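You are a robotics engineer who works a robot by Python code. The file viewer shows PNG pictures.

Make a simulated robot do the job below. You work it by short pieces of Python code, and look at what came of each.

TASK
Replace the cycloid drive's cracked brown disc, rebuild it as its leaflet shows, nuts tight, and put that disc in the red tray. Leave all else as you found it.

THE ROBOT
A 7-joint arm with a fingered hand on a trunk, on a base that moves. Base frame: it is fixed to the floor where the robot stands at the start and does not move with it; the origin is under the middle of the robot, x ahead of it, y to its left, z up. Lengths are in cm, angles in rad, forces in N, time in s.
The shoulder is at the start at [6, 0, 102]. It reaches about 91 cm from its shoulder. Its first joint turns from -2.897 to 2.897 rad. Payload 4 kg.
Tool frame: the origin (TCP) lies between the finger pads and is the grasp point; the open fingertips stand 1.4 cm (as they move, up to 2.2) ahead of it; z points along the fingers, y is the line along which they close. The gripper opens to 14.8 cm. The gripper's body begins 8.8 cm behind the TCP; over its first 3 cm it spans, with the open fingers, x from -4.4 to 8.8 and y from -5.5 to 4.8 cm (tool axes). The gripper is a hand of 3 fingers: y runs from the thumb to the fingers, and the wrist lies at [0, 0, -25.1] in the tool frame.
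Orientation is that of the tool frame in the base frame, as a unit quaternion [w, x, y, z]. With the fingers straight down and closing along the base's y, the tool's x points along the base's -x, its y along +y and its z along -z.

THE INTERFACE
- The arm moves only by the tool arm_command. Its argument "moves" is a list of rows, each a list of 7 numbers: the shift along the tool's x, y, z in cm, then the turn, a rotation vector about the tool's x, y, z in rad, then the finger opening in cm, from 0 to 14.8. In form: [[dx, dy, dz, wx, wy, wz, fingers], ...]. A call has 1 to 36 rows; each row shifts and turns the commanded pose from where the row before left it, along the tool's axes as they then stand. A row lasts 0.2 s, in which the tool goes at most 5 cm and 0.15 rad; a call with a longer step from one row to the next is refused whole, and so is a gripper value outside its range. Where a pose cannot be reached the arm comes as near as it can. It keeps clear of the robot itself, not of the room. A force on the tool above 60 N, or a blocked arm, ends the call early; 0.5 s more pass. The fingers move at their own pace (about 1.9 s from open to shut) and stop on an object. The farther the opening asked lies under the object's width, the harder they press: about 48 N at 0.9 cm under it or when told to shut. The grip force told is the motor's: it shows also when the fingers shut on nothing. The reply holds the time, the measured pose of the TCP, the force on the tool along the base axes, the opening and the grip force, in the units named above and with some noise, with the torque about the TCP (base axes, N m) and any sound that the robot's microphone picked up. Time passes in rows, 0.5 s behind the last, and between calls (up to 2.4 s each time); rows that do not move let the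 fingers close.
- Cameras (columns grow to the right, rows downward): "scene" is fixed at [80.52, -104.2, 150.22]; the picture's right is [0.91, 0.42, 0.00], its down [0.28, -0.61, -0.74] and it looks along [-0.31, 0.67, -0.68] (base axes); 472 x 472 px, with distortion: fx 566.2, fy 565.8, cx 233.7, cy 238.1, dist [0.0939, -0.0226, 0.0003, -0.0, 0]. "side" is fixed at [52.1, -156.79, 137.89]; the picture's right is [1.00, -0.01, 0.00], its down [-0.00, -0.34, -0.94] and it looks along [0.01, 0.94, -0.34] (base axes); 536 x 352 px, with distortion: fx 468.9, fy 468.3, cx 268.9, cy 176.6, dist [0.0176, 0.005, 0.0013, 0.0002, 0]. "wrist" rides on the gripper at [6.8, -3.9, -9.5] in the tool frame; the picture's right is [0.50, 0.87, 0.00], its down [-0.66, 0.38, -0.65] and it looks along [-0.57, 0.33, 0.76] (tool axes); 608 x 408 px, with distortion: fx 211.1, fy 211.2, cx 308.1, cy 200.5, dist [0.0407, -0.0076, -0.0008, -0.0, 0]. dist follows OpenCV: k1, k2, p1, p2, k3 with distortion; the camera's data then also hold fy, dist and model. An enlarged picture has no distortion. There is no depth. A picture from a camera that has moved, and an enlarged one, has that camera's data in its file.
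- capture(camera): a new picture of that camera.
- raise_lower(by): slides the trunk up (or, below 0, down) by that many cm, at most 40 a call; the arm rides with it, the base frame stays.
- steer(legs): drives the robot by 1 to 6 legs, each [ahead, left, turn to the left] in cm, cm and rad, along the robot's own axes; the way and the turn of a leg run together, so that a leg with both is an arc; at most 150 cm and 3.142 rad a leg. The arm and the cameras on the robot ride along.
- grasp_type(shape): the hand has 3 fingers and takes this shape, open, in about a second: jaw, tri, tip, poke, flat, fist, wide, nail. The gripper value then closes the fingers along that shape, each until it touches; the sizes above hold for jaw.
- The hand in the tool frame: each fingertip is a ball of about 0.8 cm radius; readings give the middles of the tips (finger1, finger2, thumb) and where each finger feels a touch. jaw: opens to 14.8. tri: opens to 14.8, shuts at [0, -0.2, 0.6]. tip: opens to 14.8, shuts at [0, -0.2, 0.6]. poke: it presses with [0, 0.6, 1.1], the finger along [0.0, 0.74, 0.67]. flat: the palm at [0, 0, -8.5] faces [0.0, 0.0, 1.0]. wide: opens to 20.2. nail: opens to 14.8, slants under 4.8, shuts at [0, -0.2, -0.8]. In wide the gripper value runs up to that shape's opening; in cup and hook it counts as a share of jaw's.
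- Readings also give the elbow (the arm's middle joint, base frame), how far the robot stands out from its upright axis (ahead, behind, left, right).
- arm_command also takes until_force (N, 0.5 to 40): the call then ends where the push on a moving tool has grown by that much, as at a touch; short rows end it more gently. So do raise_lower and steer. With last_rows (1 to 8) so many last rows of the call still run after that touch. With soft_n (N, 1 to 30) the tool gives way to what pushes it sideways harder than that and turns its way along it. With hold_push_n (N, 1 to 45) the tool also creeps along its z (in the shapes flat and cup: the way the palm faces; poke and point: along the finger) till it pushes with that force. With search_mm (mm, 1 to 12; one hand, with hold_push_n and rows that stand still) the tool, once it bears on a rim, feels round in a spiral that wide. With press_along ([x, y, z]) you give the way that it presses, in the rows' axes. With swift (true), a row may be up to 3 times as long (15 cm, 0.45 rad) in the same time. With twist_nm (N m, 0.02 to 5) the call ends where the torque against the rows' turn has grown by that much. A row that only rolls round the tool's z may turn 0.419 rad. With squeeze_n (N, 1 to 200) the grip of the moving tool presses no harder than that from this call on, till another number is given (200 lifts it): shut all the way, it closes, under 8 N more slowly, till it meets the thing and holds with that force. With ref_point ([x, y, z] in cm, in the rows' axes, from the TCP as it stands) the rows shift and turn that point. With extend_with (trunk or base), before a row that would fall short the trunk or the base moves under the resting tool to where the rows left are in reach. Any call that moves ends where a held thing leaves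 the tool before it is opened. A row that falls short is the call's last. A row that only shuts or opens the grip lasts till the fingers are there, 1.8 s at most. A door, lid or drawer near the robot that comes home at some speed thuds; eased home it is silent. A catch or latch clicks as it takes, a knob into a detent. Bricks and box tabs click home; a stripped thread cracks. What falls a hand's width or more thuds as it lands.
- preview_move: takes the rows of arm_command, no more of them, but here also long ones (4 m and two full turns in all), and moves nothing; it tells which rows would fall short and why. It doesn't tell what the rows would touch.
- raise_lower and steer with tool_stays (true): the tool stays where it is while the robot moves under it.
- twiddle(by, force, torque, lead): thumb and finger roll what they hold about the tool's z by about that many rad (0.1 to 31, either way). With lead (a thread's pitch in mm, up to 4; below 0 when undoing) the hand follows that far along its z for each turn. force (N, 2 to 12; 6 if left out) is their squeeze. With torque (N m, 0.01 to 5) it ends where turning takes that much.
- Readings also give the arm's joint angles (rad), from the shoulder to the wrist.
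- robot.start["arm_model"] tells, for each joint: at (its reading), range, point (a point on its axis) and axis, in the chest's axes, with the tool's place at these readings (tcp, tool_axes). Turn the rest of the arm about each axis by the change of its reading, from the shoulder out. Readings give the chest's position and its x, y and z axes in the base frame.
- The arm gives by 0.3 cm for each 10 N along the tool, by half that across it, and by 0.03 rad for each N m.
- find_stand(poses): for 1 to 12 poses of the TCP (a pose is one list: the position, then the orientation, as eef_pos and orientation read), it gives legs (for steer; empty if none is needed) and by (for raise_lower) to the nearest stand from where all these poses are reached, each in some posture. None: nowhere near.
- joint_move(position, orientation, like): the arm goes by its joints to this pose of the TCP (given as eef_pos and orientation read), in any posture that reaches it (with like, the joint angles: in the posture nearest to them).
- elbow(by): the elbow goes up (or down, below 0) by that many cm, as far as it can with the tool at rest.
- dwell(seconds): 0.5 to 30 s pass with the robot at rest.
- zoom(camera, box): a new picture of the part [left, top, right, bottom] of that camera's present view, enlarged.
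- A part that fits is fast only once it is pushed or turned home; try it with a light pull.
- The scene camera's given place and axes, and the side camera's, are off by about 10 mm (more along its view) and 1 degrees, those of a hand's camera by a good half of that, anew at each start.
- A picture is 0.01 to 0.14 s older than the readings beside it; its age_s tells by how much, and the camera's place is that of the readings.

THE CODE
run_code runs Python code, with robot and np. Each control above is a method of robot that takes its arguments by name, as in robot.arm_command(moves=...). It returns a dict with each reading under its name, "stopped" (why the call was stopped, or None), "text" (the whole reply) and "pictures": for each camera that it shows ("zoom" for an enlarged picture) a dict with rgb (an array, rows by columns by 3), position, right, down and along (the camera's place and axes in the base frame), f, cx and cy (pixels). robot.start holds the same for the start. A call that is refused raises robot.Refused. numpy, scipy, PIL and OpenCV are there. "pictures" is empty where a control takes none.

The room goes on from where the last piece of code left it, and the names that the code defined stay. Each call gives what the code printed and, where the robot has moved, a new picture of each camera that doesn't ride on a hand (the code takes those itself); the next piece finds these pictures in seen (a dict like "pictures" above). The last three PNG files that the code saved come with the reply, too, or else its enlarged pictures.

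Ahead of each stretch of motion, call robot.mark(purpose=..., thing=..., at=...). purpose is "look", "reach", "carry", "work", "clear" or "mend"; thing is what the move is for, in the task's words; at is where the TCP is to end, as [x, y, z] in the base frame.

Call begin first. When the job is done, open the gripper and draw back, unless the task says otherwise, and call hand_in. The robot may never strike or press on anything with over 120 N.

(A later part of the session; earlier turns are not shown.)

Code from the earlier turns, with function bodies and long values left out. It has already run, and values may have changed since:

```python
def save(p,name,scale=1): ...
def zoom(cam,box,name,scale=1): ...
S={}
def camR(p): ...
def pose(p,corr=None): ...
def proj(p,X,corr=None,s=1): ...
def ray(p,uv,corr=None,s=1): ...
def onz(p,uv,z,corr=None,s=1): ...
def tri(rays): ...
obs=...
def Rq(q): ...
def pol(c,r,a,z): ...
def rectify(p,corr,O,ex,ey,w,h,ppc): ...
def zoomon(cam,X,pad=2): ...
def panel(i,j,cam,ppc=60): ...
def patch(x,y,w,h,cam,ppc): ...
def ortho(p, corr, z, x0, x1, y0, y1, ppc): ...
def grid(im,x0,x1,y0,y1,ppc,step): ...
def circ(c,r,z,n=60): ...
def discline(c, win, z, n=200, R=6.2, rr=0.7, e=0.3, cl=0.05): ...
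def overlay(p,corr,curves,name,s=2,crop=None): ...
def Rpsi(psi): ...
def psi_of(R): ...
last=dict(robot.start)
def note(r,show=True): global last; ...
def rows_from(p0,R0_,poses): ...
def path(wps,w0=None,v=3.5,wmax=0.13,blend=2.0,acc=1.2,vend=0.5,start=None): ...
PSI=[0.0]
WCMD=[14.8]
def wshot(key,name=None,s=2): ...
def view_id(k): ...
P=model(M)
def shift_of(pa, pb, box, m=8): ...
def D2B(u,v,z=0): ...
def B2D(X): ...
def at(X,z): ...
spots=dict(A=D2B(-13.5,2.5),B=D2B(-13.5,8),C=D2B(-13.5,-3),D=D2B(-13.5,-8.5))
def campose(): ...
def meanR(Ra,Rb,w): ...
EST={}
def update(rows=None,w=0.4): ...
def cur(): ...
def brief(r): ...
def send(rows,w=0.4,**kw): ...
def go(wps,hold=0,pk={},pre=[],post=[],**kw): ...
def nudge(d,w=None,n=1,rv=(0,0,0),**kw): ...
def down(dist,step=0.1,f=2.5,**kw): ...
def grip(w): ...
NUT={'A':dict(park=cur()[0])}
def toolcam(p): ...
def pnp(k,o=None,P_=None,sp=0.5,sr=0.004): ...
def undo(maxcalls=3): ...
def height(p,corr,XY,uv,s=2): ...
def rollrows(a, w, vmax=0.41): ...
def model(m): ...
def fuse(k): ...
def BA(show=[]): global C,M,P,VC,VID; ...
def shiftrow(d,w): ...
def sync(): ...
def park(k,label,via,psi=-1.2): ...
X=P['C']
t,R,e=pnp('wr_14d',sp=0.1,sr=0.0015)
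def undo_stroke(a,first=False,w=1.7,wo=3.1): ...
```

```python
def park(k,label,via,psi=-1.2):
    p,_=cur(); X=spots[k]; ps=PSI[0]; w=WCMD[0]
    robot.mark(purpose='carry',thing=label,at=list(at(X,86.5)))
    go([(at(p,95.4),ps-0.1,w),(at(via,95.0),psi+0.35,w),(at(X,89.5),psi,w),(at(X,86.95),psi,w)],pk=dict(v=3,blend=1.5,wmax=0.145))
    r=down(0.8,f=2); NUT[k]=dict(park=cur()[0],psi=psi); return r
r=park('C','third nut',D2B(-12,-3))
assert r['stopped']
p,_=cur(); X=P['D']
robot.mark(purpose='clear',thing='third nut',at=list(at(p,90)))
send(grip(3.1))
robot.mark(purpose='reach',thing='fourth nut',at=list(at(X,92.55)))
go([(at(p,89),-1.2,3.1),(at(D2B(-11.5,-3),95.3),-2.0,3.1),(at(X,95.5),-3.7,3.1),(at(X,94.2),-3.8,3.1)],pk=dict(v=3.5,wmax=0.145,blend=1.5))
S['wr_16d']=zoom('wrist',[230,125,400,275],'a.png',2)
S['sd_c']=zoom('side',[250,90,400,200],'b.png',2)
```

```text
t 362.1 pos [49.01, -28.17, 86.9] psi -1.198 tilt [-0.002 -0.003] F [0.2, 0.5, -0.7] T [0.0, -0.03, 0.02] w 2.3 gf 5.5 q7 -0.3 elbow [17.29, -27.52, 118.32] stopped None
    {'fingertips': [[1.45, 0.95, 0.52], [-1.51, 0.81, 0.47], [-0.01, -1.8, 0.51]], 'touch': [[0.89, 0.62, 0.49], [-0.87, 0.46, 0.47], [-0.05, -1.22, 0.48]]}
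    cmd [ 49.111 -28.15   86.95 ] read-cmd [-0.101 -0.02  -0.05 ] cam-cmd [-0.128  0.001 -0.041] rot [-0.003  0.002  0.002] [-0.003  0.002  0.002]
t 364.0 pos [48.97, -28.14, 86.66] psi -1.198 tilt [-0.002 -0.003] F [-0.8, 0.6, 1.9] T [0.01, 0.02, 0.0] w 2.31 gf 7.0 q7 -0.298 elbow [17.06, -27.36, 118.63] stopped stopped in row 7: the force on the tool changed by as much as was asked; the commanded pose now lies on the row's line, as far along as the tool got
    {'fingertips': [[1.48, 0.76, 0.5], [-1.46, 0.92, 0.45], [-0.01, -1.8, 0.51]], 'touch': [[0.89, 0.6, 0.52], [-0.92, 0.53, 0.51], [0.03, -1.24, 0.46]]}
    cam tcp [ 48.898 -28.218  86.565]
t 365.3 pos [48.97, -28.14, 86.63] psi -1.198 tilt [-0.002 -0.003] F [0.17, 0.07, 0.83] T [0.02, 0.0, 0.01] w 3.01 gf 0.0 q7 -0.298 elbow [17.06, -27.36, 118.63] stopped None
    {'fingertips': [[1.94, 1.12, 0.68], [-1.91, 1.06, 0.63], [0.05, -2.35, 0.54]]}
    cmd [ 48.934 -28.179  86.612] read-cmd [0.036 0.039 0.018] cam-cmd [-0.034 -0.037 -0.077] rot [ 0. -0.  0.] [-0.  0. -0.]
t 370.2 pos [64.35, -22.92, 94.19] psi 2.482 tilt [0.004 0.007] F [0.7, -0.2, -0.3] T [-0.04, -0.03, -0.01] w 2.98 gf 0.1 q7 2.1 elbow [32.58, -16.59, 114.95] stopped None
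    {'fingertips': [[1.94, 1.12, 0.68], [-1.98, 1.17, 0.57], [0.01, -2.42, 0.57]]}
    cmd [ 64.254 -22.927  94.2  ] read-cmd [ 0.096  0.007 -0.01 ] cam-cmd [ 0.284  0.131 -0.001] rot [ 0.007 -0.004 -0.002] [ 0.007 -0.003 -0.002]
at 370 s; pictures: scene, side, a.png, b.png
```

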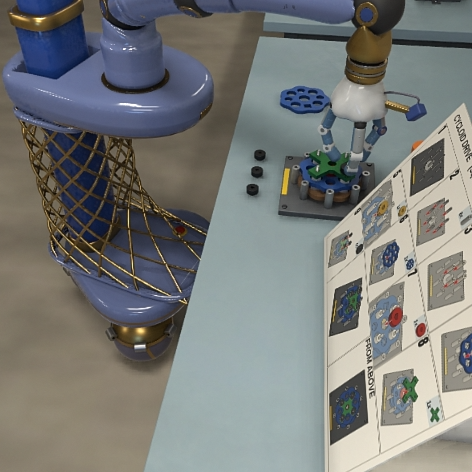

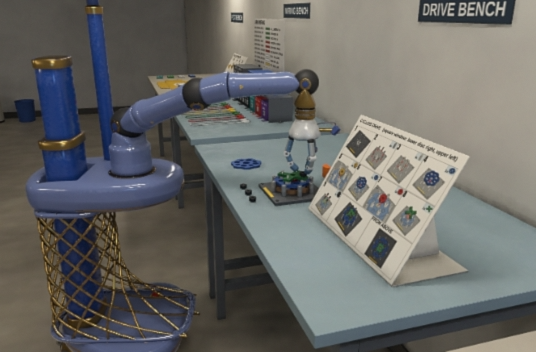

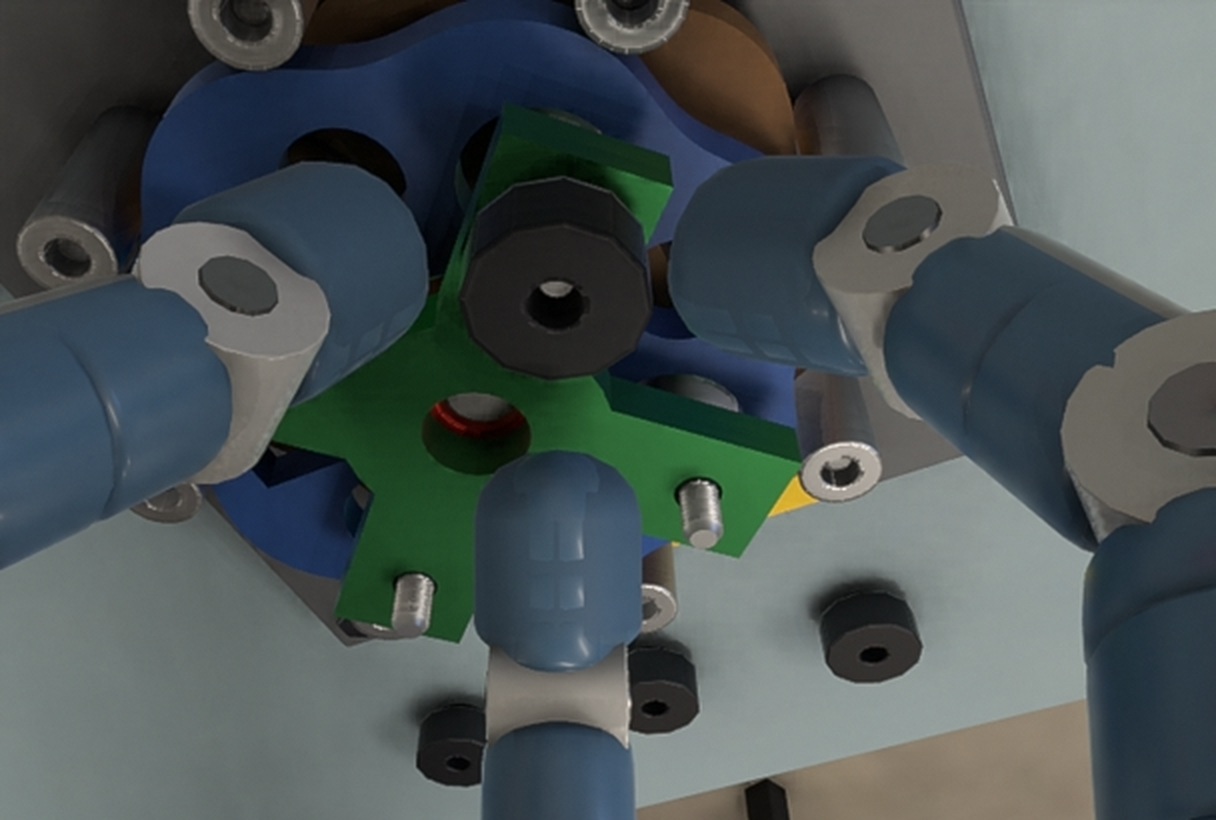

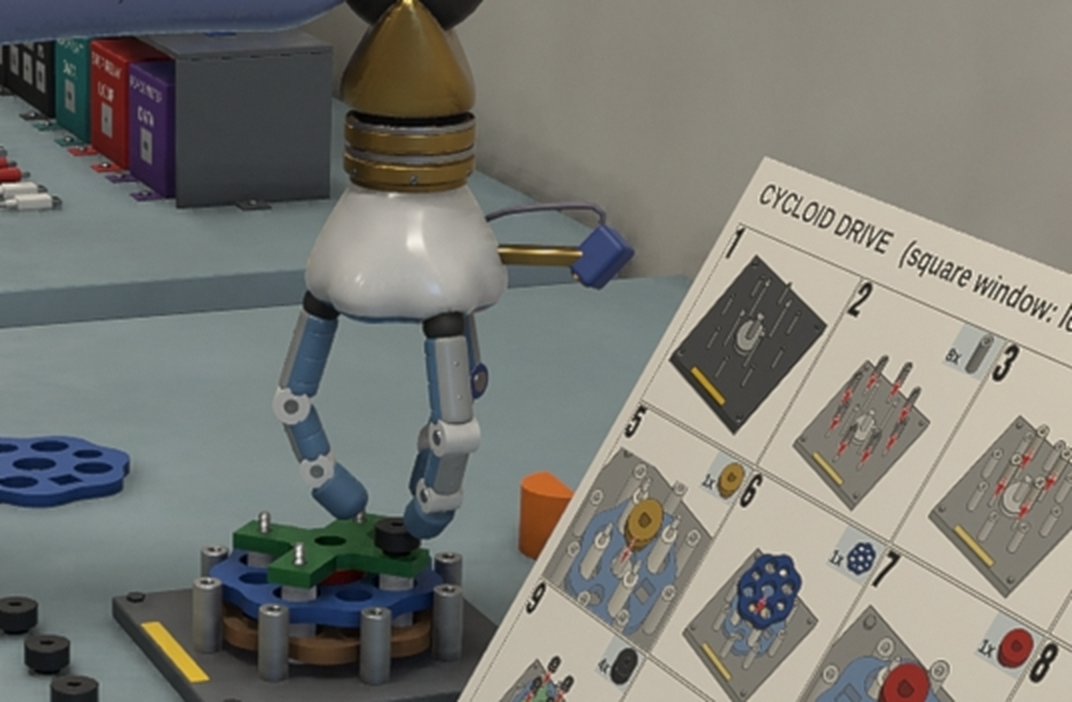

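```python
obs['wr_16d']=dict(D=(557,306),Cs=(703,538),As=(409,627),R2=(841,471),R6=(68,256)); fuse('wr_16d')
t,R,e=pnp('wr_16d',sp=0.1,sr=0.0015); print(t,e,EST['p'],X); EST['p']=t
go([(at(X,92.6),-4.1,3.1)],pk=dict(v=1.0,wmax=0.1),until_force=4)
robot.mark(purpose='work',thing='fourth nut',at=list(at(X,93.0)))
undo_stroke(5.3,True)
S['sd_b']=zoom('side',[275,155,320,185],'a.png',2)
```

```text
[ 64.41  -22.893  94.277] 0.5870565569711519 [ 64.33  -22.899  94.198] [ 64.254 -22.927  92.396]
t 371.4 pos [64.19, -22.94, 92.51] psi 2.183 tilt [0.    0.004] F [0.4, 0.8, 0.1] T [0.01, 0.01, -0.02] w 2.98 gf 0.0 q7 2.421 elbow [32.41, -16.83, 115.11] stopped None
    {'fingertips': [[1.94, 1.12, 0.68], [-1.98, 1.17, 0.57], [0.01, -2.42, 0.57]]}
    cmd [ 64.254 -22.927  92.6  ] read-cmd [-0.064 -0.013 -0.09 ] cam-cmd [ 0.093  0.101 -0.1  ] rot [ 0.004 -0.    -0.   ] [ 0.006 -0.003 -0.001]
t 375.7 pos [64.22, -23.0, 92.72] psi 1.195 tilt [ 0.002 -0.003] F [0.3, 1.9, -0.1] T [0.04, 0.0, -0.02] w 1.81 gf 3.3 q7 -2.789 elbow [32.11, -18.83, 111.74] stopped None
    {'fingertips': [[1.27, 0.83, 0.61], [-1.44, 0.84, 0.51], [0.04, -1.62, 0.58]], 'touch': [[0.96, 0.4, 0.63], [-0.84, 0.57, 0.52], [-0.01, -1.21, 0.54]]}
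    cmd [ 64.26  -22.909  92.646] read-cmd [-0.04  -0.091  0.074] cam-cmd [-0.044  0.038  0.029] rot [-0.005 -0.002 -0.004] [-0.005 -0.001 -0.005]
at 376 s; pictures: scene, side, a.png
```

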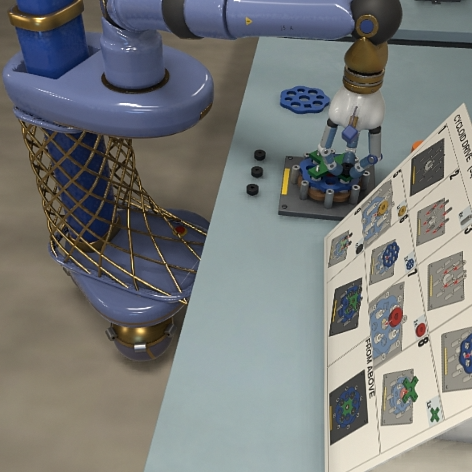

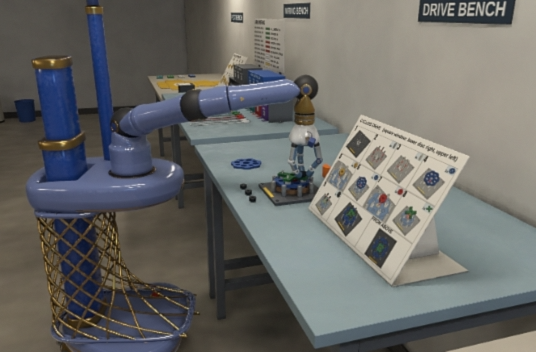

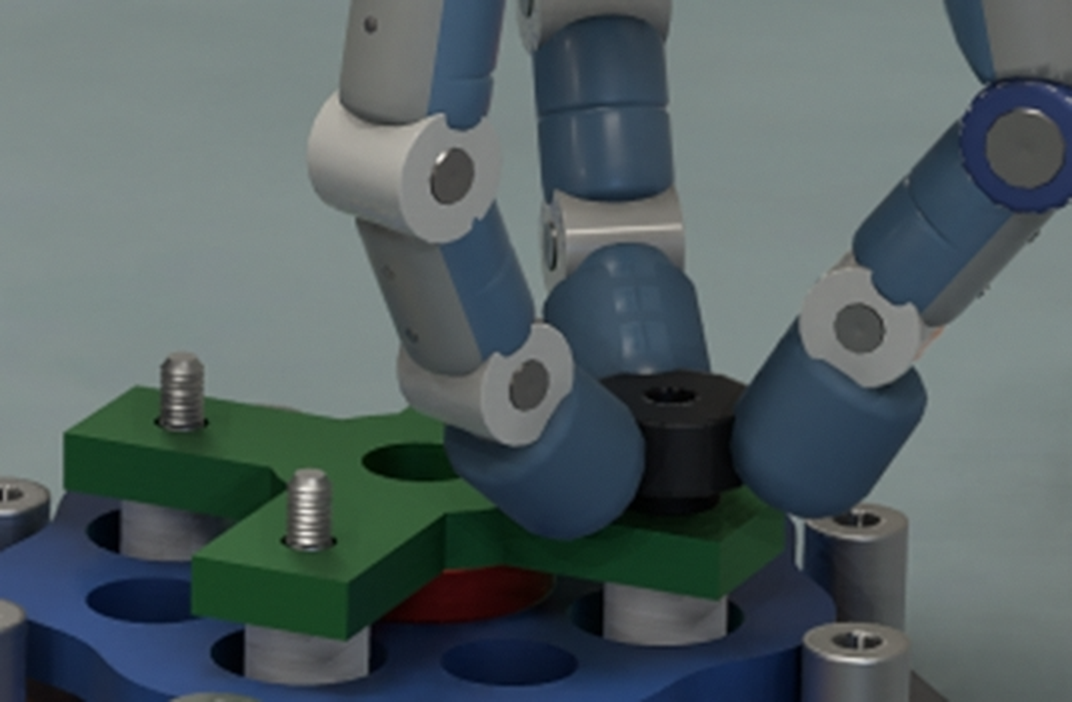

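```python
for i in range(4): undo_stroke(5.3)
r=nudge((0,0,1.2),n=8,until_force=3)
assert not r['stopped'] and r.get('touch')
r=park('D','fourth nut',D2B(-12,-8))
S['sd_b']=zoom('side',[215,155,335,225],'a.png',2)
```

```text
t 384.8 pos [64.21, -22.99, 92.75] psi 1.198 tilt [0. 0.] F [2.4, 1.3, 2.1] T [-0.02, 0.0, -0.03] w 2.27 gf 6.6 q7 -2.791 elbow [32.62, -18.88, 111.85] stopped None
    {'fingertips': [[1.52, 0.82, 0.51], [-1.56, 0.93, 0.48], [0.01, -1.83, 0.55]], 'touch': [[1.01, 0.41, 0.51], [-0.88, 0.68, 0.46], [0.02, -1.27, 0.54]]}
    cmd [ 64.243 -22.919  92.751] read-cmd [-0.033 -0.071 -0.001] cam-cmd [ 0.21  -0.077 -0.052] rot [-0.     0.001  0.   ] [ 0.003 -0.001 -0.002]
t 392.9 pos [64.25, -23.0, 92.77] psi 1.204 tilt [0.001 0.003] F [-1.2, 0.6, 0.2] T [0.0, 0.03, -0.02] w 2.11 gf 6.0 q7 -2.8 elbow [32.62, -18.88, 111.85] stopped None
    {'fingertips': [[1.43, 0.81, 0.48], [-1.4, 0.83, 0.54], [-0.05, -1.84, 0.46]], 'touch': [[0.98, 0.41, 0.48], [-0.91, 0.63, 0.56], [0.02, -1.02, 0.45]]}
    cmd [ 64.279 -22.949  92.825] read-cmd [-0.029 -0.051 -0.055] cam-cmd [ 0.179 -0.053 -0.231] rot [0.002 0.001 0.006] [ 0.006 -0.002  0.006]
t 401.4 pos [64.05, -22.94, 92.92] psi 1.201 tilt [-0.001  0.002] F [1.9, 1.5, 1.4] T [0.01, 0.02, 0.01] w 2.18 gf 8.7 q7 -2.8 elbow [32.43, -18.95, 112.05] stopped None
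    {'fingertips': [[1.43, 0.81, 0.48], [-1.4, 0.83, 0.54], [-0.05, -1.84, 0.46]], 'touch': [[0.94, 0.48, 0.47], [-1.01, 0.57, 0.48], [0.03, -1.29, 0.49]]}
    cmd [ 64.308 -22.97   92.852] read-cmd [-0.258  0.03   0.068] cam-cmd [ 0.007 -0.03  -0.042] rot [-0.     0.003  0.001] [ 0.001 -0.001  0.001]
t 409.9 pos [64.21, -23.01, 92.87] psi 1.198 tilt [0.001 0.006] F [1.6, 1.1, 0.9] T [0.03, -0.01, -0.02] w 2.11 gf 5.2 q7 -2.8 elbow [32.5, -18.64, 111.9] stopped None
    {'fingertips': [[1.5, 0.64, 0.4], [-1.4, 0.83, 0.54], [-0.05, -1.84, 0.46]], 'touch': [[0.99, 0.4, 0.5], [-0.94, 0.42, 0.44], [0.04, -1.16, 0.47]]}
    cmd [ 64.258 -22.97   92.942] read-cmd [-0.048 -0.04  -0.072] cam-cmd [ 0.018 -0.151 -0.004] rot [ 0.003  0.    -0.002] [ 0.001  0.001 -0.002]
t 411.8 pos [64.2, -23.04, 93.98] psi 1.195 tilt [0.002 0.004] F [0.5, 0.2, -0.4] T [0.01, -0.02, 0.01] w 2.27 gf 5.3 q7 -2.815 elbow [32.87, -17.86, 112.3] stopped None
    {'fingertips': [[1.47, 0.79, 0.55], [-1.54, 0.79, 0.54], [0.05, -1.79, 0.51]], 'touch': [[1.03, 0.52, 0.46], [-1.08, 0.56, 0.51], [0.06, -1.2, 0.45]]}
    cmd [ 64.252 -23.008  94.126] read-cmd [-0.052 -0.032 -0.146] cam-cmd [ 0.043 -0.095  0.051] rot [ 0.001 -0.001 -0.004] [ 0.002 -0.003 -0.002]
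t 416.1 pos [50.52, -33.48, 87.0] psi -1.197 tilt [-0.002  0.001] F [-0.3, 0.6, -0.7] T [0.0, 0.02, 0.01] w 2.23 gf 5.1 q7 -0.445 elbow [18.93, -27.75, 116.11] stopped None
    {'fingertips': [[1.47, 0.79, 0.55], [-1.54, 0.79, 0.54], [0.0, -1.73, 0.53]], 'touch': [[1.01, 0.52, 0.5], [-0.89, 0.52, 0.48], [0.02, -1.12, 0.46]]}
    cmd [ 50.739 -33.404  86.95 ] read-cmd [-0.219 -0.076  0.05 ] cam-cmd [-0.227 -0.034  0.091] rot [0.001 0.002 0.003] [ 0.    -0.     0.002]
t 418.1 pos [50.64, -33.39, 86.47] psi -1.194 tilt [0. 0.] F [-0.7, 0.4, 1.1] T [0.0, 0.0, 0.0] w 2.23 gf 6.2 q7 -0.443 elbow [18.65, -28.08, 115.82] stopped stopped in row 8: the force on the tool changed by as much as was asked; the commanded pose now lies on the row's line, as far along as the tool got
    {'fingertips': [[1.47, 0.79, 0.55], [-1.54, 0.79, 0.54], [0.0, -1.73, 0.53]], 'touch': [[0.88, 0.48, 0.43], [-1.01, 0.51, 0.45], [0.09, -1.23, 0.6]]}
    cam tcp [ 50.583 -33.408  86.479]
at 418 s; pictures: scene, side, a.png
```

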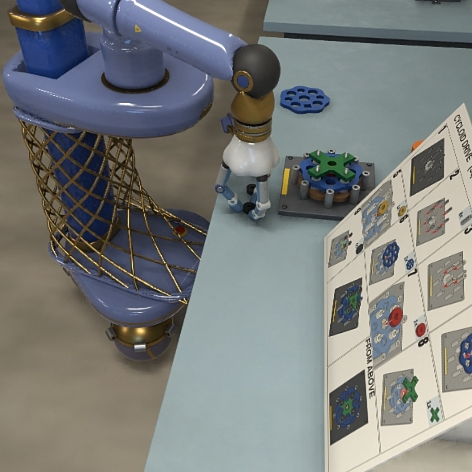

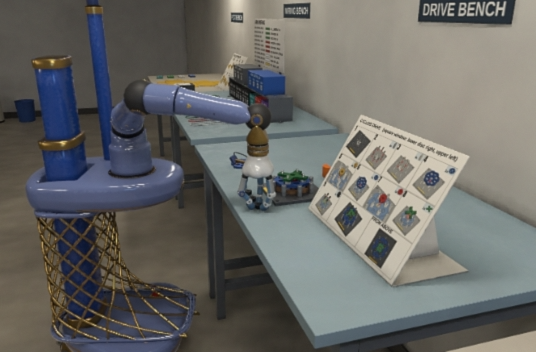

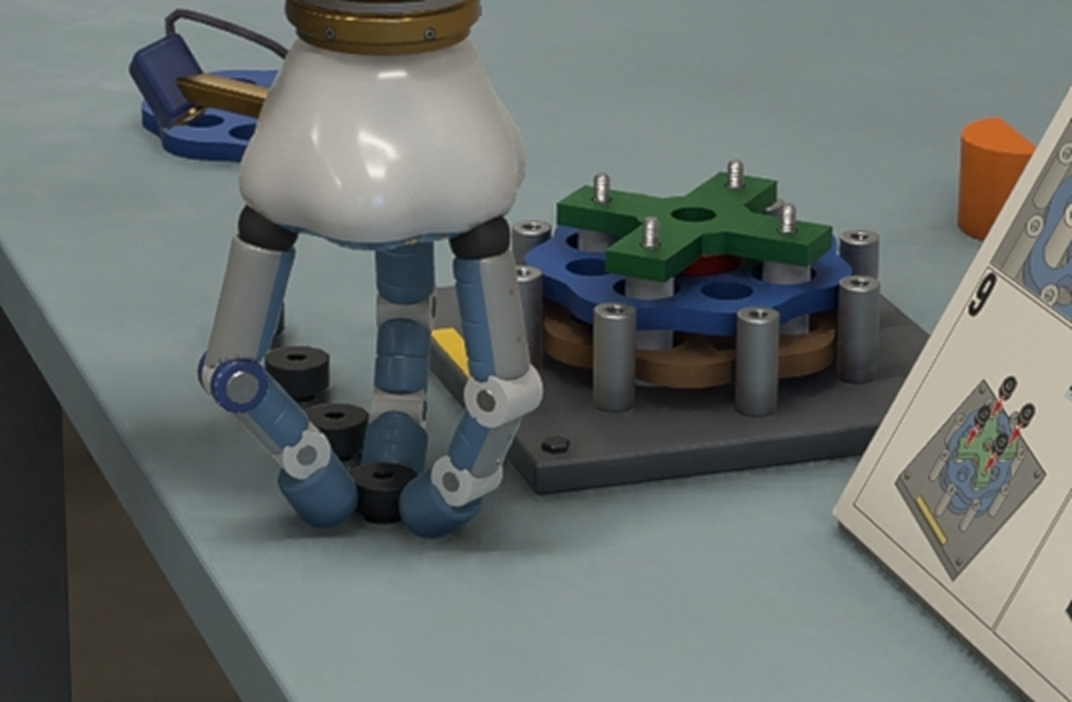

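```python
p,_=cur()
robot.mark(purpose='clear',thing='fourth nut',at=list(at(p,90)))
send(grip(3.1))
X=D2B(2.1,0); psC=M['yaw']-np.pi/2
robot.mark(purpose='reach',thing='green cross',at=list(at(X,91.25)))
rows,K=path([(at(p,89.5),-1.2,3.1),(at(D2B(-11,-7),95.3),-1.22,3.1),(at(X,95.3),psC,3.1),(at(X,93.8),psC,3.1)],v=3.0,blend=1.5)
for i,r_ in enumerate(rows): r_[6]=3.1 if i<3 else 9.4
send(rows)
S['wr_17d']=zoom('wrist',[190,100,430,290],'a.png',2)
S['sc_17']=zoom('scene',[272,125,380,233],'b.png',2)
for k in ['As','Bs','Cs','Ds','R1','R2','R3','R4','R5','R6','R7','R8']: print(k,proj(S['wr_17d'],P[k],C[2],2))
```

```text
t 419.6 pos [50.65, -33.4, 86.45] psi -1.194 tilt [0. 0.] F [-0.03, 0.23, 0.83] T [-0.02, 0.01, 0.0] w 3.04 gf 0.0 q7 -0.443 elbow [18.65, -28.08, 115.82] stopped None
    {'fingertips': [[1.87, 0.99, 0.52], [-1.94, 1.08, 0.52], [-0.06, -2.08, 0.51]]}
    cmd [ 50.612 -33.399  86.474] read-cmd [ 0.038 -0.001 -0.024] cam-cmd [-0.021 -0.011 -0.016] rot [ 0.    -0.001  0.002] [-0.     0.001 -0.002]
t 422.5 pos [63.24, -20.71, 93.77] psi -1.273 tilt [ 0.002 -0.001] F [-0.3, 0.3, 0.1] T [0.01, -0.01, 0.01] w 9.32 gf 0.1 q7 -0.269 elbow [31.1, -18.61, 115.37] stopped None
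    {'fingertips': [[4.66, 2.73, 0.51], [-4.78, 2.68, 0.59], [-0.02, -5.37, 0.6]]}
    cmd [ 63.168 -20.671  93.8  ] read-cmd [ 0.072 -0.039 -0.03 ] cam-cmd [ 0.096  0.074 -0.042] rot [-0.001 -0.002 -0.   ] [-0.002 -0.003 -0.001]
As [[329.689  24.745]]
Bs [[689.342 216.949]]
Cs [[218.608 333.607]]
Ds [[522.901 456.398]]
R1 [[43.728 -6.346]]
R2 [[118.951 289.622]]
R3 [[332.522 452.294]]
R4 [[572.246 473.228]]
R5 [[776.448 355.576]]
R6 [[857.001  96.239]]
R7 [[ 672.339 -213.608]]
R8 [[ 268.324 -275.556]]
at 423 s; pictures: scene, side, a.png, b.png
```

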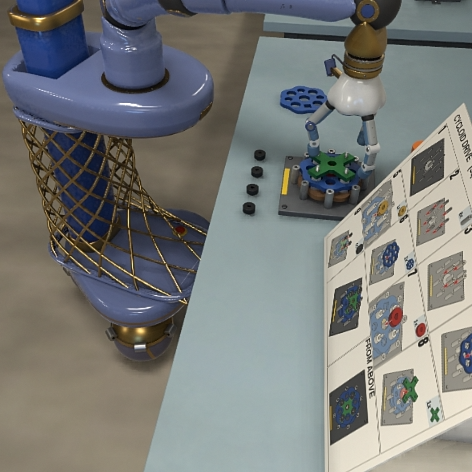

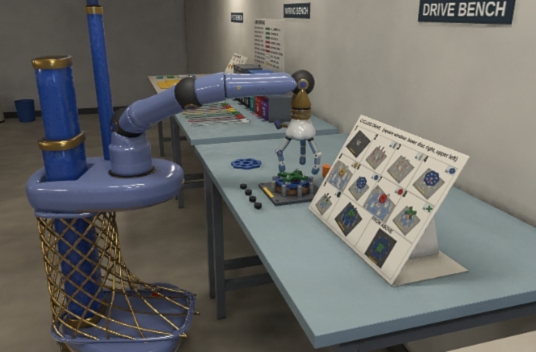

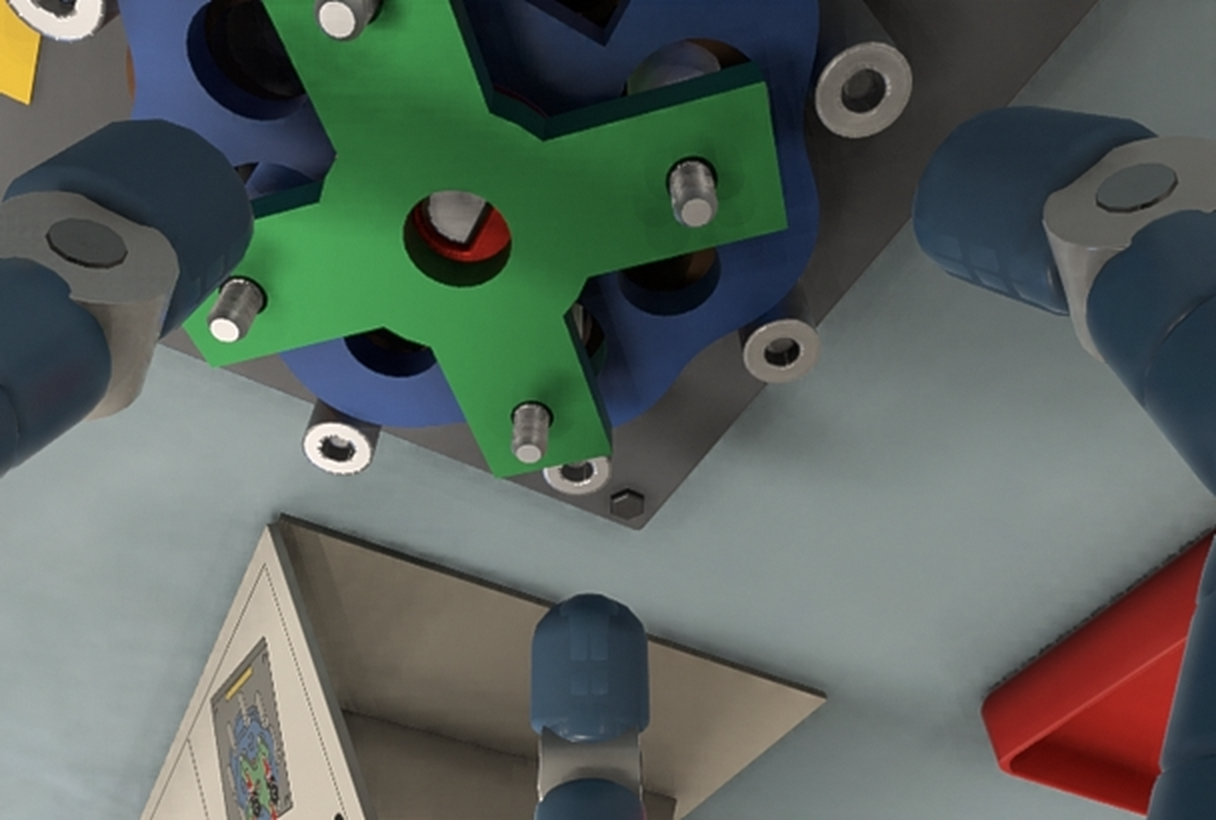

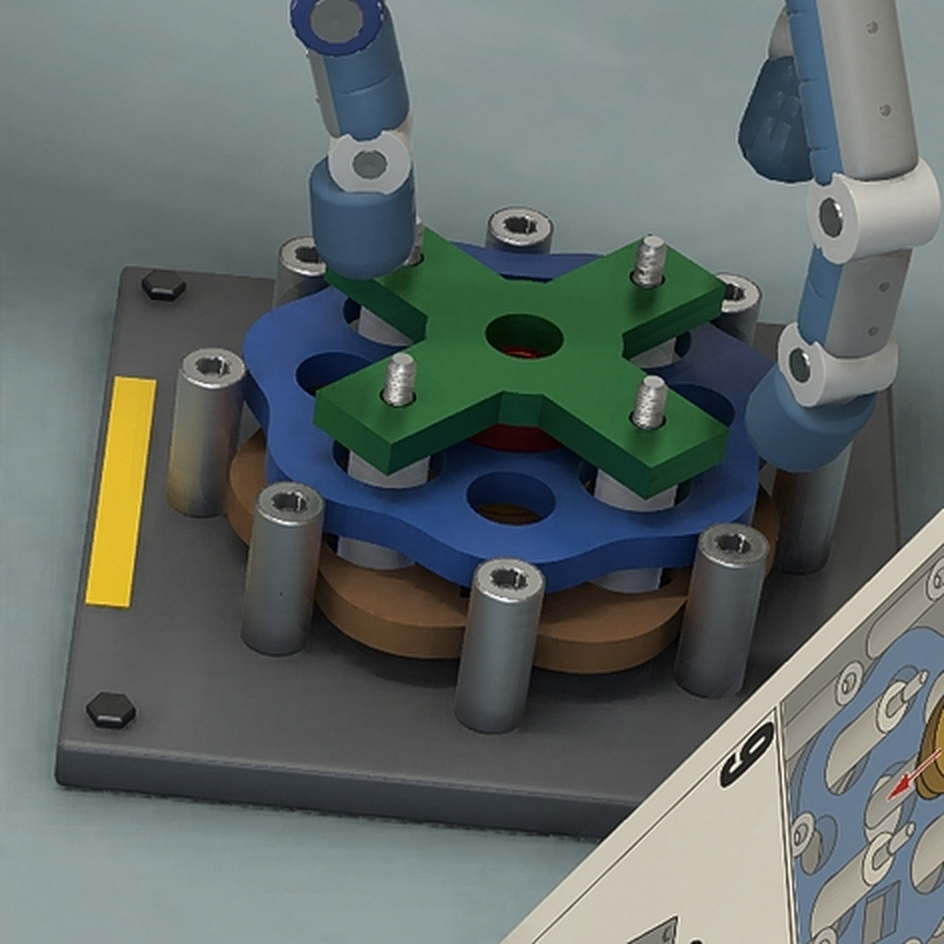

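```python
obs['wr_17d']=dict(As=(337,19),Bs=(695,211),Cs=(224,328),Ds=(528,452),R3=(337,447),R5=(781,351),R6=(863,89),b4=(627,504)); fuse('wr_17d')
obs['sc_17']=dict(Bs=(653,243),Cs=(401,360),Ds=(653,382),b1=(163,283),b2=(110,707))
BA(['wr_17d','sc_17'])
t,R,e=pnp('wr_17d',sp=0.1,sr=0.0015); print(t,e,EST['p']); EST['p']=t
zc=M['zn']-1.42
for uv in [(315,395),(390,445),(501,393),(541,395),(647,469),(728,424),(623,341),(727,283),(426,320)]: print(B2D(onz(S['sc_17'],uv,zc,C[0],2)))
print(height(S['sc_17'],C[0],onz(S['sc_17'],(390,445),zc,C[0],2),(388,475)),zc)
X=D2B(2.1,0)
go([(at(X,91.3),psC,9.4)],pk=dict(v=1.0),until_force=4)
assert not last['stopped']
send(grip(5.5)+grip(5.5)*2,squeeze_n=8)
S['wr_18d']=zoom('wrist',[170,70,450,300],'a.png',2)
S['sd_b']=zoom('side',[260,145,330,195],'b.png',2)
```

```text
cx=61.177(0.020) cy=-21.289(0.021) yaw=0.299(0.002) zn=92.392(0.049) rn=3.500(0.005) zr=89.539(0.050) rr=6.204(0.007) ar=-0.000(0.001) zb=86.375(0.051) rb=10.594(0.012) sx=45.894(0.057) sy=7.569(0.067) syaw=0.559(0.002) zs=85.741(0.055) rh=3.498(0.007) rk=3.582(0.012)
[[-0.02   0.387  0.511 -0.003  0.001 -0.014]
 [ 0.041  0.169 -0.317  0.009  0.004 -0.005]
 [ 0.15  -0.243  0.173 -0.001 -0.001  0.007]]
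[0.029 0.037 0.045 0.001 0.001 0.001]
[[-0.01, -0.04, -0.02], [-0.02, -0.03, 0.04], [-0.07, -0.01, -0.0], [0.04, 0.0, -0.05], [0.04, -0.07, -0.03], [0.02, 0.03, 0.05], [0.05, 0.03, 0.03], [0.02, 0.03, 0.01], [0.02, -0.07, -0.01], [-0.02, 0.08, 0.05], [0.03, 0.04, -0.03], [-0.02, 0.04, -0.01]]
rms 0.5806951289516377
wr_17d [[-0.3, -0.7], [0.4, 0.2], [0.4, 0.3], [-0.1, -0.4], [-0.1, 1.2], [0.0, 0.2], [-0.5, 1.9], [-0.8, 0.4]]
sc_17 [[-0.2, -0.9], [1.1, -0.5], [0.2, 0.6], [0.6, -0.6], [0.9, 0.2]]
[ 63.25  -20.683  93.805] 0.36250553604187047 [ 63.201 -20.664  93.786]
[-4.103 -2.673]
[-2.554 -4.12 ]
[-0.416 -2.017]
[ 0.379 -1.959]
[ 2.483 -4.118]
[ 4.081 -2.359]
[2.002 0.178]
[4.122 2.593]
[-1.985  0.286]
(np.float64(90.241), array([-2. , -0.3])) 90.97197413538319
t 424.0 pos [63.23, -20.67, 91.35] psi -1.273 tilt [ 0.002 -0.001] F [-0.4, 0.0, 0.3] T [0.01, 0.0, 0.0] w 9.32 gf 0.0 q7 -0.244 elbow [30.46, -19.26, 114.59] stopped None
    {'fingertips': [[4.66, 2.73, 0.51], [-4.78, 2.68, 0.59], [-0.02, -5.37, 0.6]]}
    cmd [ 63.184 -20.671  91.3  ] read-cmd [0.046 0.001 0.05 ] cam-cmd [ 0.025 -0.02  -0.081] rot [-0.001 -0.002 -0.   ] [-0.002 -0.003 -0.001]
t 425.4 pos [63.16, -20.86, 91.33] psi -1.273 tilt [ 0.002 -0.001] F [-1.58, -0.61, -0.36] T [0.0, 0.02, 0.03] w 6.93 gf 7.6 q7 -0.244 elbow [30.79, -19.72, 114.76] stopped None
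    {'fingertips': [[3.39, 2.0, 0.53], [-3.42, 2.0, 0.5], [0.0, -4.52, 0.57]], 'touch': [[3.07, 1.61, 0.48], [-3.01, 1.67, 0.42], [-0.07, -3.96, 0.53]]}
    cmd [ 63.199 -20.675  91.294] read-cmd [-0.039 -0.185  0.036] cam-cmd [-0.001 -0.064 -0.141] rot [-0.    -0.001  0.   ] [-0.003 -0.002  0.001]
at 425 s; pictures: scene, side, a.png, b.png
```

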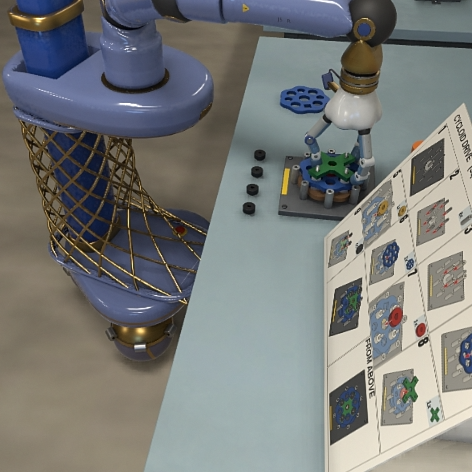

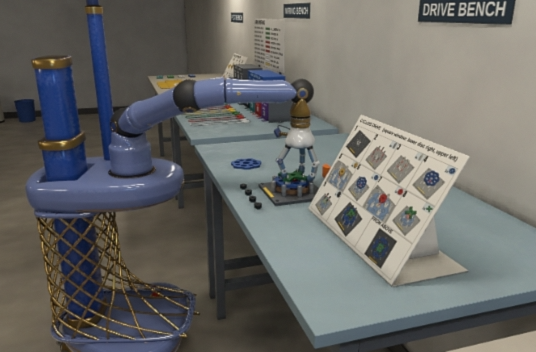

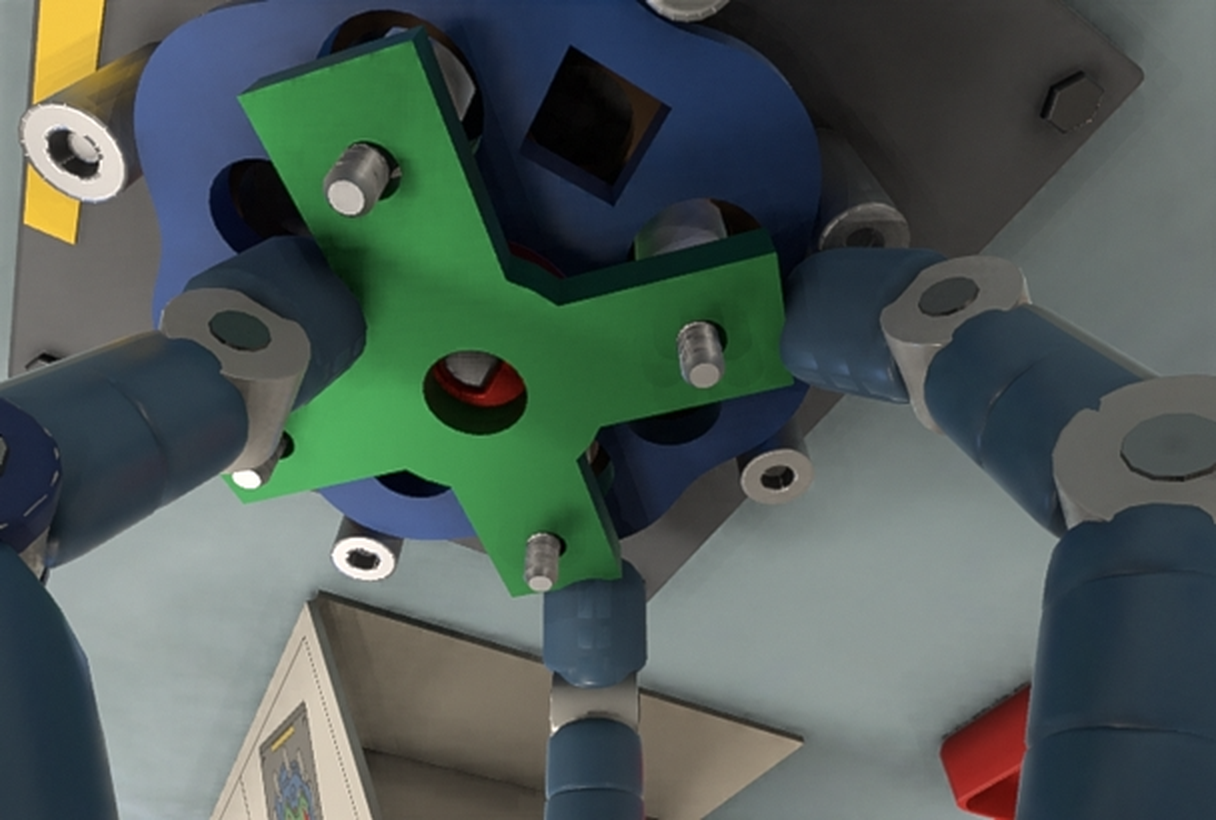

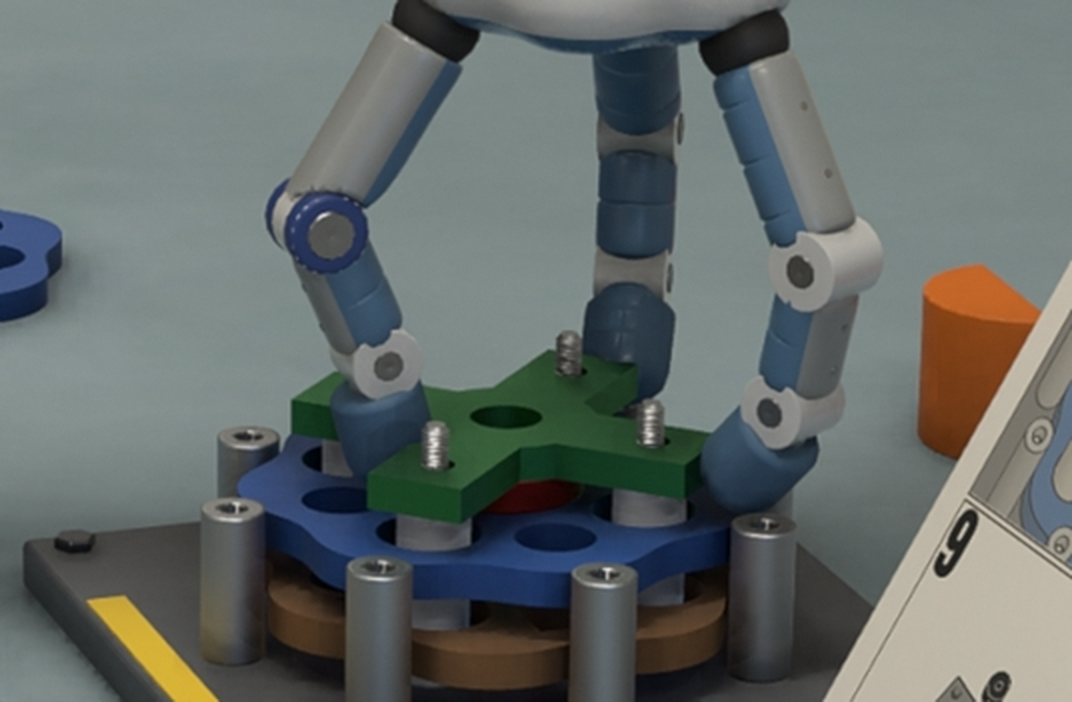

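```python
uu=np.array([np.cos(M['yaw']),np.sin(M['yaw']),0]); vv=np.array([-np.sin(M['yaw']),np.cos(M['yaw']),0]); ez=np.array([0,0,1.])
robot.mark(purpose='carry',thing='green cross',at=list(at(D2B(-9.9,17.5),86.5)))
send(shiftrow(-0.1*uu+0.1*ez,5.5)+shiftrow(0.25*ez,5.5)*3+shiftrow(0.4*ez,5.5)*4,until_force=5)
S['wr_19d']=zoom('wrist',[170,70,450,300],'a.png',2)
S['sd_b']=zoom('side',[260,145,330,195],'b.png',2)
```

```text
t 427.4 pos [63.18, -20.69, 93.75] psi -1.273 tilt [ 0.004 -0.001] F [-0.8, 0.2, -0.2] T [0.0, -0.02, -0.02] w 6.9 gf 7.6 q7 -0.26 elbow [30.59, -18.85, 115.39] stopped None
    {'fingertips': [[3.47, 2.16, 0.45], [-3.42, 2.0, 0.5], [0.04, -4.41, 0.55]], 'touch': [[3.11, 1.65, 0.58], [-2.93, 1.58, 0.52], [0.2, -3.94, 0.5]]}
    cmd [ 63.095 -20.754  93.723] read-cmd [0.085 0.064 0.027] cam-cmd [-0.067  0.132  0.016] rot [ 0.001 -0.003 -0.   ] [-0.    -0.002 -0.001]
at 427 s; pictures: scene, side, a.png, b.png
```

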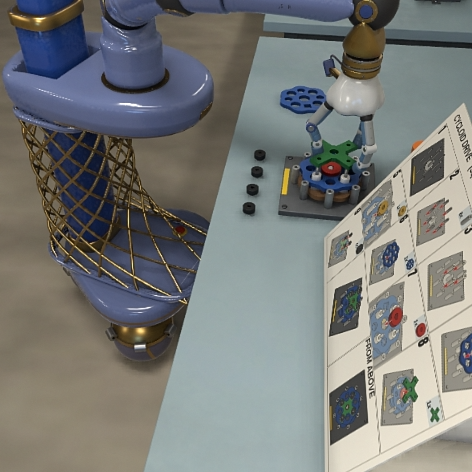

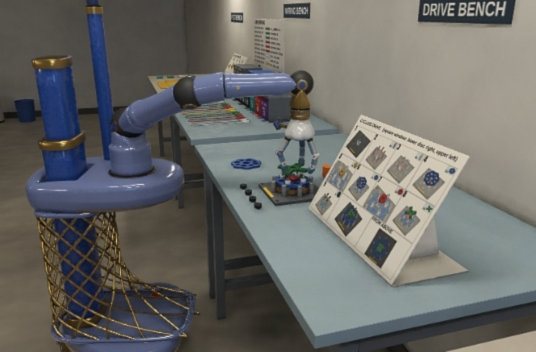

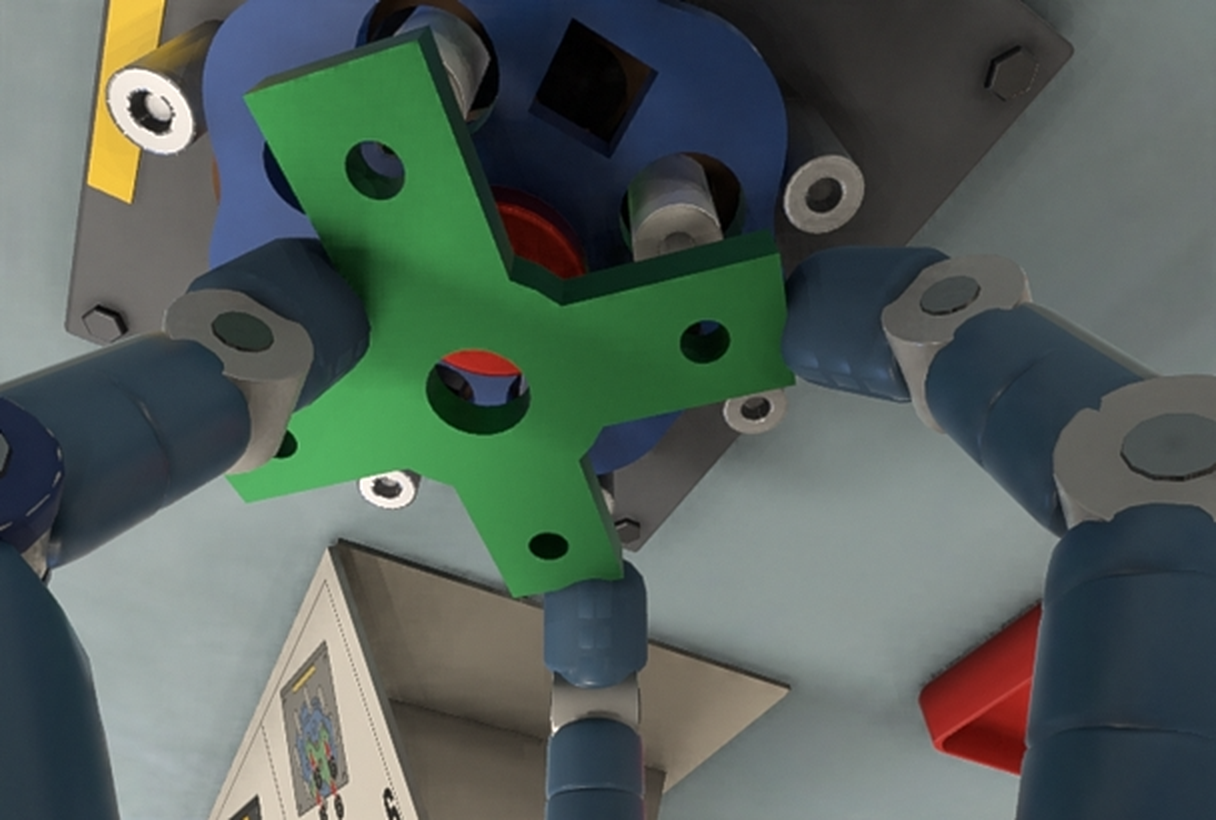

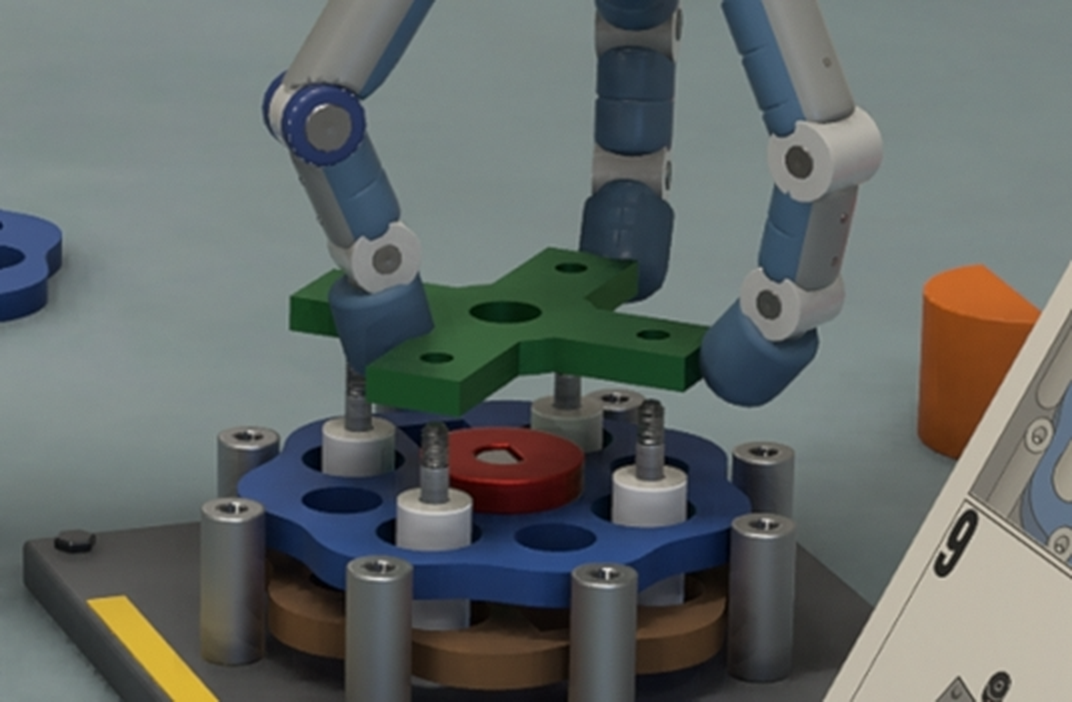

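```python
from scipy.spatial import cKDTree
def outline(c,win,n=1440): return discline(c,win,0,n,cl=0.1)[:,:2]
ROLL=np.array([[6.2*np.cos(a),6.2*np.sin(a)] for a in np.arange(8)*np.pi/4])
def sd_finger(pts,hc,d,s,hw=1.0,front=0.8,back=0.9,rr=0.65):
    # signed distance of points from the fingertip's footprint; d = outward direction
    q=pts-hc; a=q@d-s-(back-front)/2; b=q@np.array([-d[1],d[0]])
    e=np.c_[np.abs(a)-((front+back)/2-rr),np.abs(b)-(hw-rr)]
    return np.linalg.norm(np.maximum(e,0),axis=1)+np.minimum(e.max(1),0)-rr
def contact(O,hc,d,pen=0.2):
    q=O-hc; a=q@d; b=np.abs(q@np.array([-d[1],d[0]])); r=0.65-pen; m=(b<0.35+r)&(a>0)
    s=a[m]+0.15+np.sqrt(np.maximum(r*r-np.maximum(b[m]-0.35,0)**2,0)); i=np.argmax(s); j=np.nonzero(m)[0][i]
    t=O[(j+1)%(len(O)-1)]-O[j-1]; n=np.array([t[1],-t[0]]); n/=np.linalg.norm(n)
    return s[i],O[j],np.degrees(np.arctan2(np.cross(d,n),d@n))
def evalg(O,hc,th):
    ds=[np.array([np.cos(th+k*2*np.pi/3),np.sin(th+k*2*np.pi/3)]) for k in range(3)]
    cs=[contact(O,hc,d) for d in ds]; ss=np.array([c[0] for c in cs]); so=ss.max()+0.6
    cl=[min(sd_finger(ROLL,hc,d,(s+so)/2,front=0.8+(so-s)/2,back=1.2+(so-s)/2).min() for _ in [0])-0.7 for d,s in zip(ds,ss)]
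    return ss,np.array(cl),np.array([c[2] for c in cs])
import warnings; warnings.filterwarnings('ignore')
O=outline((0,-0.3),-np.pi/2)   # lower disc, drive frame
res=[]
for g in range(8):
    best={}
    for dth in np.radians(np.arange(-12,12.1,2)):
        th=np.radians(22.5+45*g)+dth; d=np.array([np.cos(th),np.sin(th)]); l=np.array([-d[1],d[0]])
        for c_ in np.arange(-2.2,0.5,0.1):
            for e_ in np.arange(-1.2,1.21,0.1):
                hc=c_*d+e_*l; ss,cl,an=evalg(O,hc,th); res.append((g,np.degrees(th),*hc,np.ptp(ss),cl.min(),*ss,*an))
res=np.array(res)
for lim in [0.15,0.5,0.8,1.1,1.5,2.0]:
    print('asym<',lim)
    for g in range(8):
        r_=res[(res[:,0]==g)&(res[:,4]<lim)]
        if len(r_):
            b=r_[np.argmax(r_[:,5])]
            if b[5]>res[res[:,4]<lim][:,5].max()-0.12: print('  ',np.round(b,2))
```

```text
asym< 0.15
   [  1.    67.5   -0.14  -0.59   0.1   -0.41   6.17   6.11   6.07 -17.45  -0.28   2.23]
   [  2.   112.5    0.14  -0.59   0.1   -0.41   6.17   6.07   6.11  17.45  -2.23   0.28]
asym< 0.5
   [  1.    67.5   -0.31  -0.74   0.48  -0.2    6.4    5.92   6.06 -16.86  -0.28   0.09]
   [  2.   112.5    0.31  -0.74   0.48  -0.2    6.4    6.06   5.92  16.86  -0.09   0.28]
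asym< 0.8
   [  1.    67.5   -0.38  -0.92   0.78  -0.02   6.6    5.82   5.96 -16.86  -0.28   0.09]
   [  2.   112.5    0.38  -0.92   0.78  -0.02   6.6    5.96   5.82  16.86  -0.09   0.28]
asym< 1.1
   [  1.    67.5   -0.46  -1.11   1.08   0.15   6.8    5.72   5.86 -16.86   1.19   0.09]
   [  2.   112.5    0.46  -1.11   1.08   0.15   6.8    5.86   5.72  16.86  -0.09  -1.19]
asym< 1.5
   [  1.    67.5   -0.48  -1.42   1.45   0.37   7.07   5.63   5.63 -17.45   8.57   0.09]
   [  2.   112.5    0.48  -1.42   1.45   0.37   7.07   5.63   5.63  17.45  -0.09  -8.57]
asym< 2.0
   [  1.    67.5   -0.65  -1.57   1.88   0.58   7.3    5.43   5.6  -16.86  10.78  -4.27]
   [  2.   112.5    0.65  -1.57   1.88   0.58   7.3    5.6    5.43  16.86   4.27 -10.78]
at 427 s; pictures: none, as the robot has not moved
```

```python
p,_=cur(); X=D2B(-10.5,18)
robot.mark(purpose='carry',thing='green cross',at=list(at(X,86.45)))
go([(at(p,95.0),psC,5.5),(at(X,93),psC,5.5),(at(X,86.9),psC,5.5)],pk=dict(v=3,blend=2.5))
down(0.8,f=2)
S['sd_b']=zoom('side',[215,145,295,200],'b.png',2)
```

```text
t 430.4 pos [45.94, -7.09, 86.9] psi -1.271 tilt [-0.007 -0.002] F [-0.3, -0.1, -0.3] T [0.01, 0.01, 0.02] w 6.9 gf 8.0 q7 0.314 elbow [19.51, -21.67, 123.79] stopped None
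    {'fingertips': [[3.54, 1.92, 0.6], [-3.42, 2.0, 0.5], [0.04, -4.41, 0.55]], 'touch': [[3.14, 1.56, 0.59], [-2.99, 1.6, 0.53], [-0.01, -3.99, 0.54]]}
    cmd [45.845 -7.176 86.9  ] read-cmd [0.095 0.086 0.   ] cam-cmd [0.048 0.159 0.052] rot [-0.002  0.007  0.001] [-0.003  0.006 -0.   ]
t 432.3 pos [45.99, -7.19, 86.52] psi -1.271 tilt [-0.004 -0.002] F [0.3, 0.3, 1.8] T [0.06, -0.03, 0.0] w 6.9 gf 8.2 q7 0.318 elbow [19.62, -21.98, 123.66] stopped stopped in row 7: the force on the tool changed by as much as was asked; the commanded pose now lies on the row's line, as far along as the tool got
    {'fingertips': [[3.5, 2.07, 0.48], [-3.42, 2.0, 0.5], [0.08, -4.58, 0.6]], 'touch': [[3.25, 1.73, 0.75], [-3.03, 1.65, 0.48], [-0.07, -3.95, 0.52]]}
    cam tcp [45.751 -7.017 86.501]
at 432 s; pictures: scene, side, b.png
```

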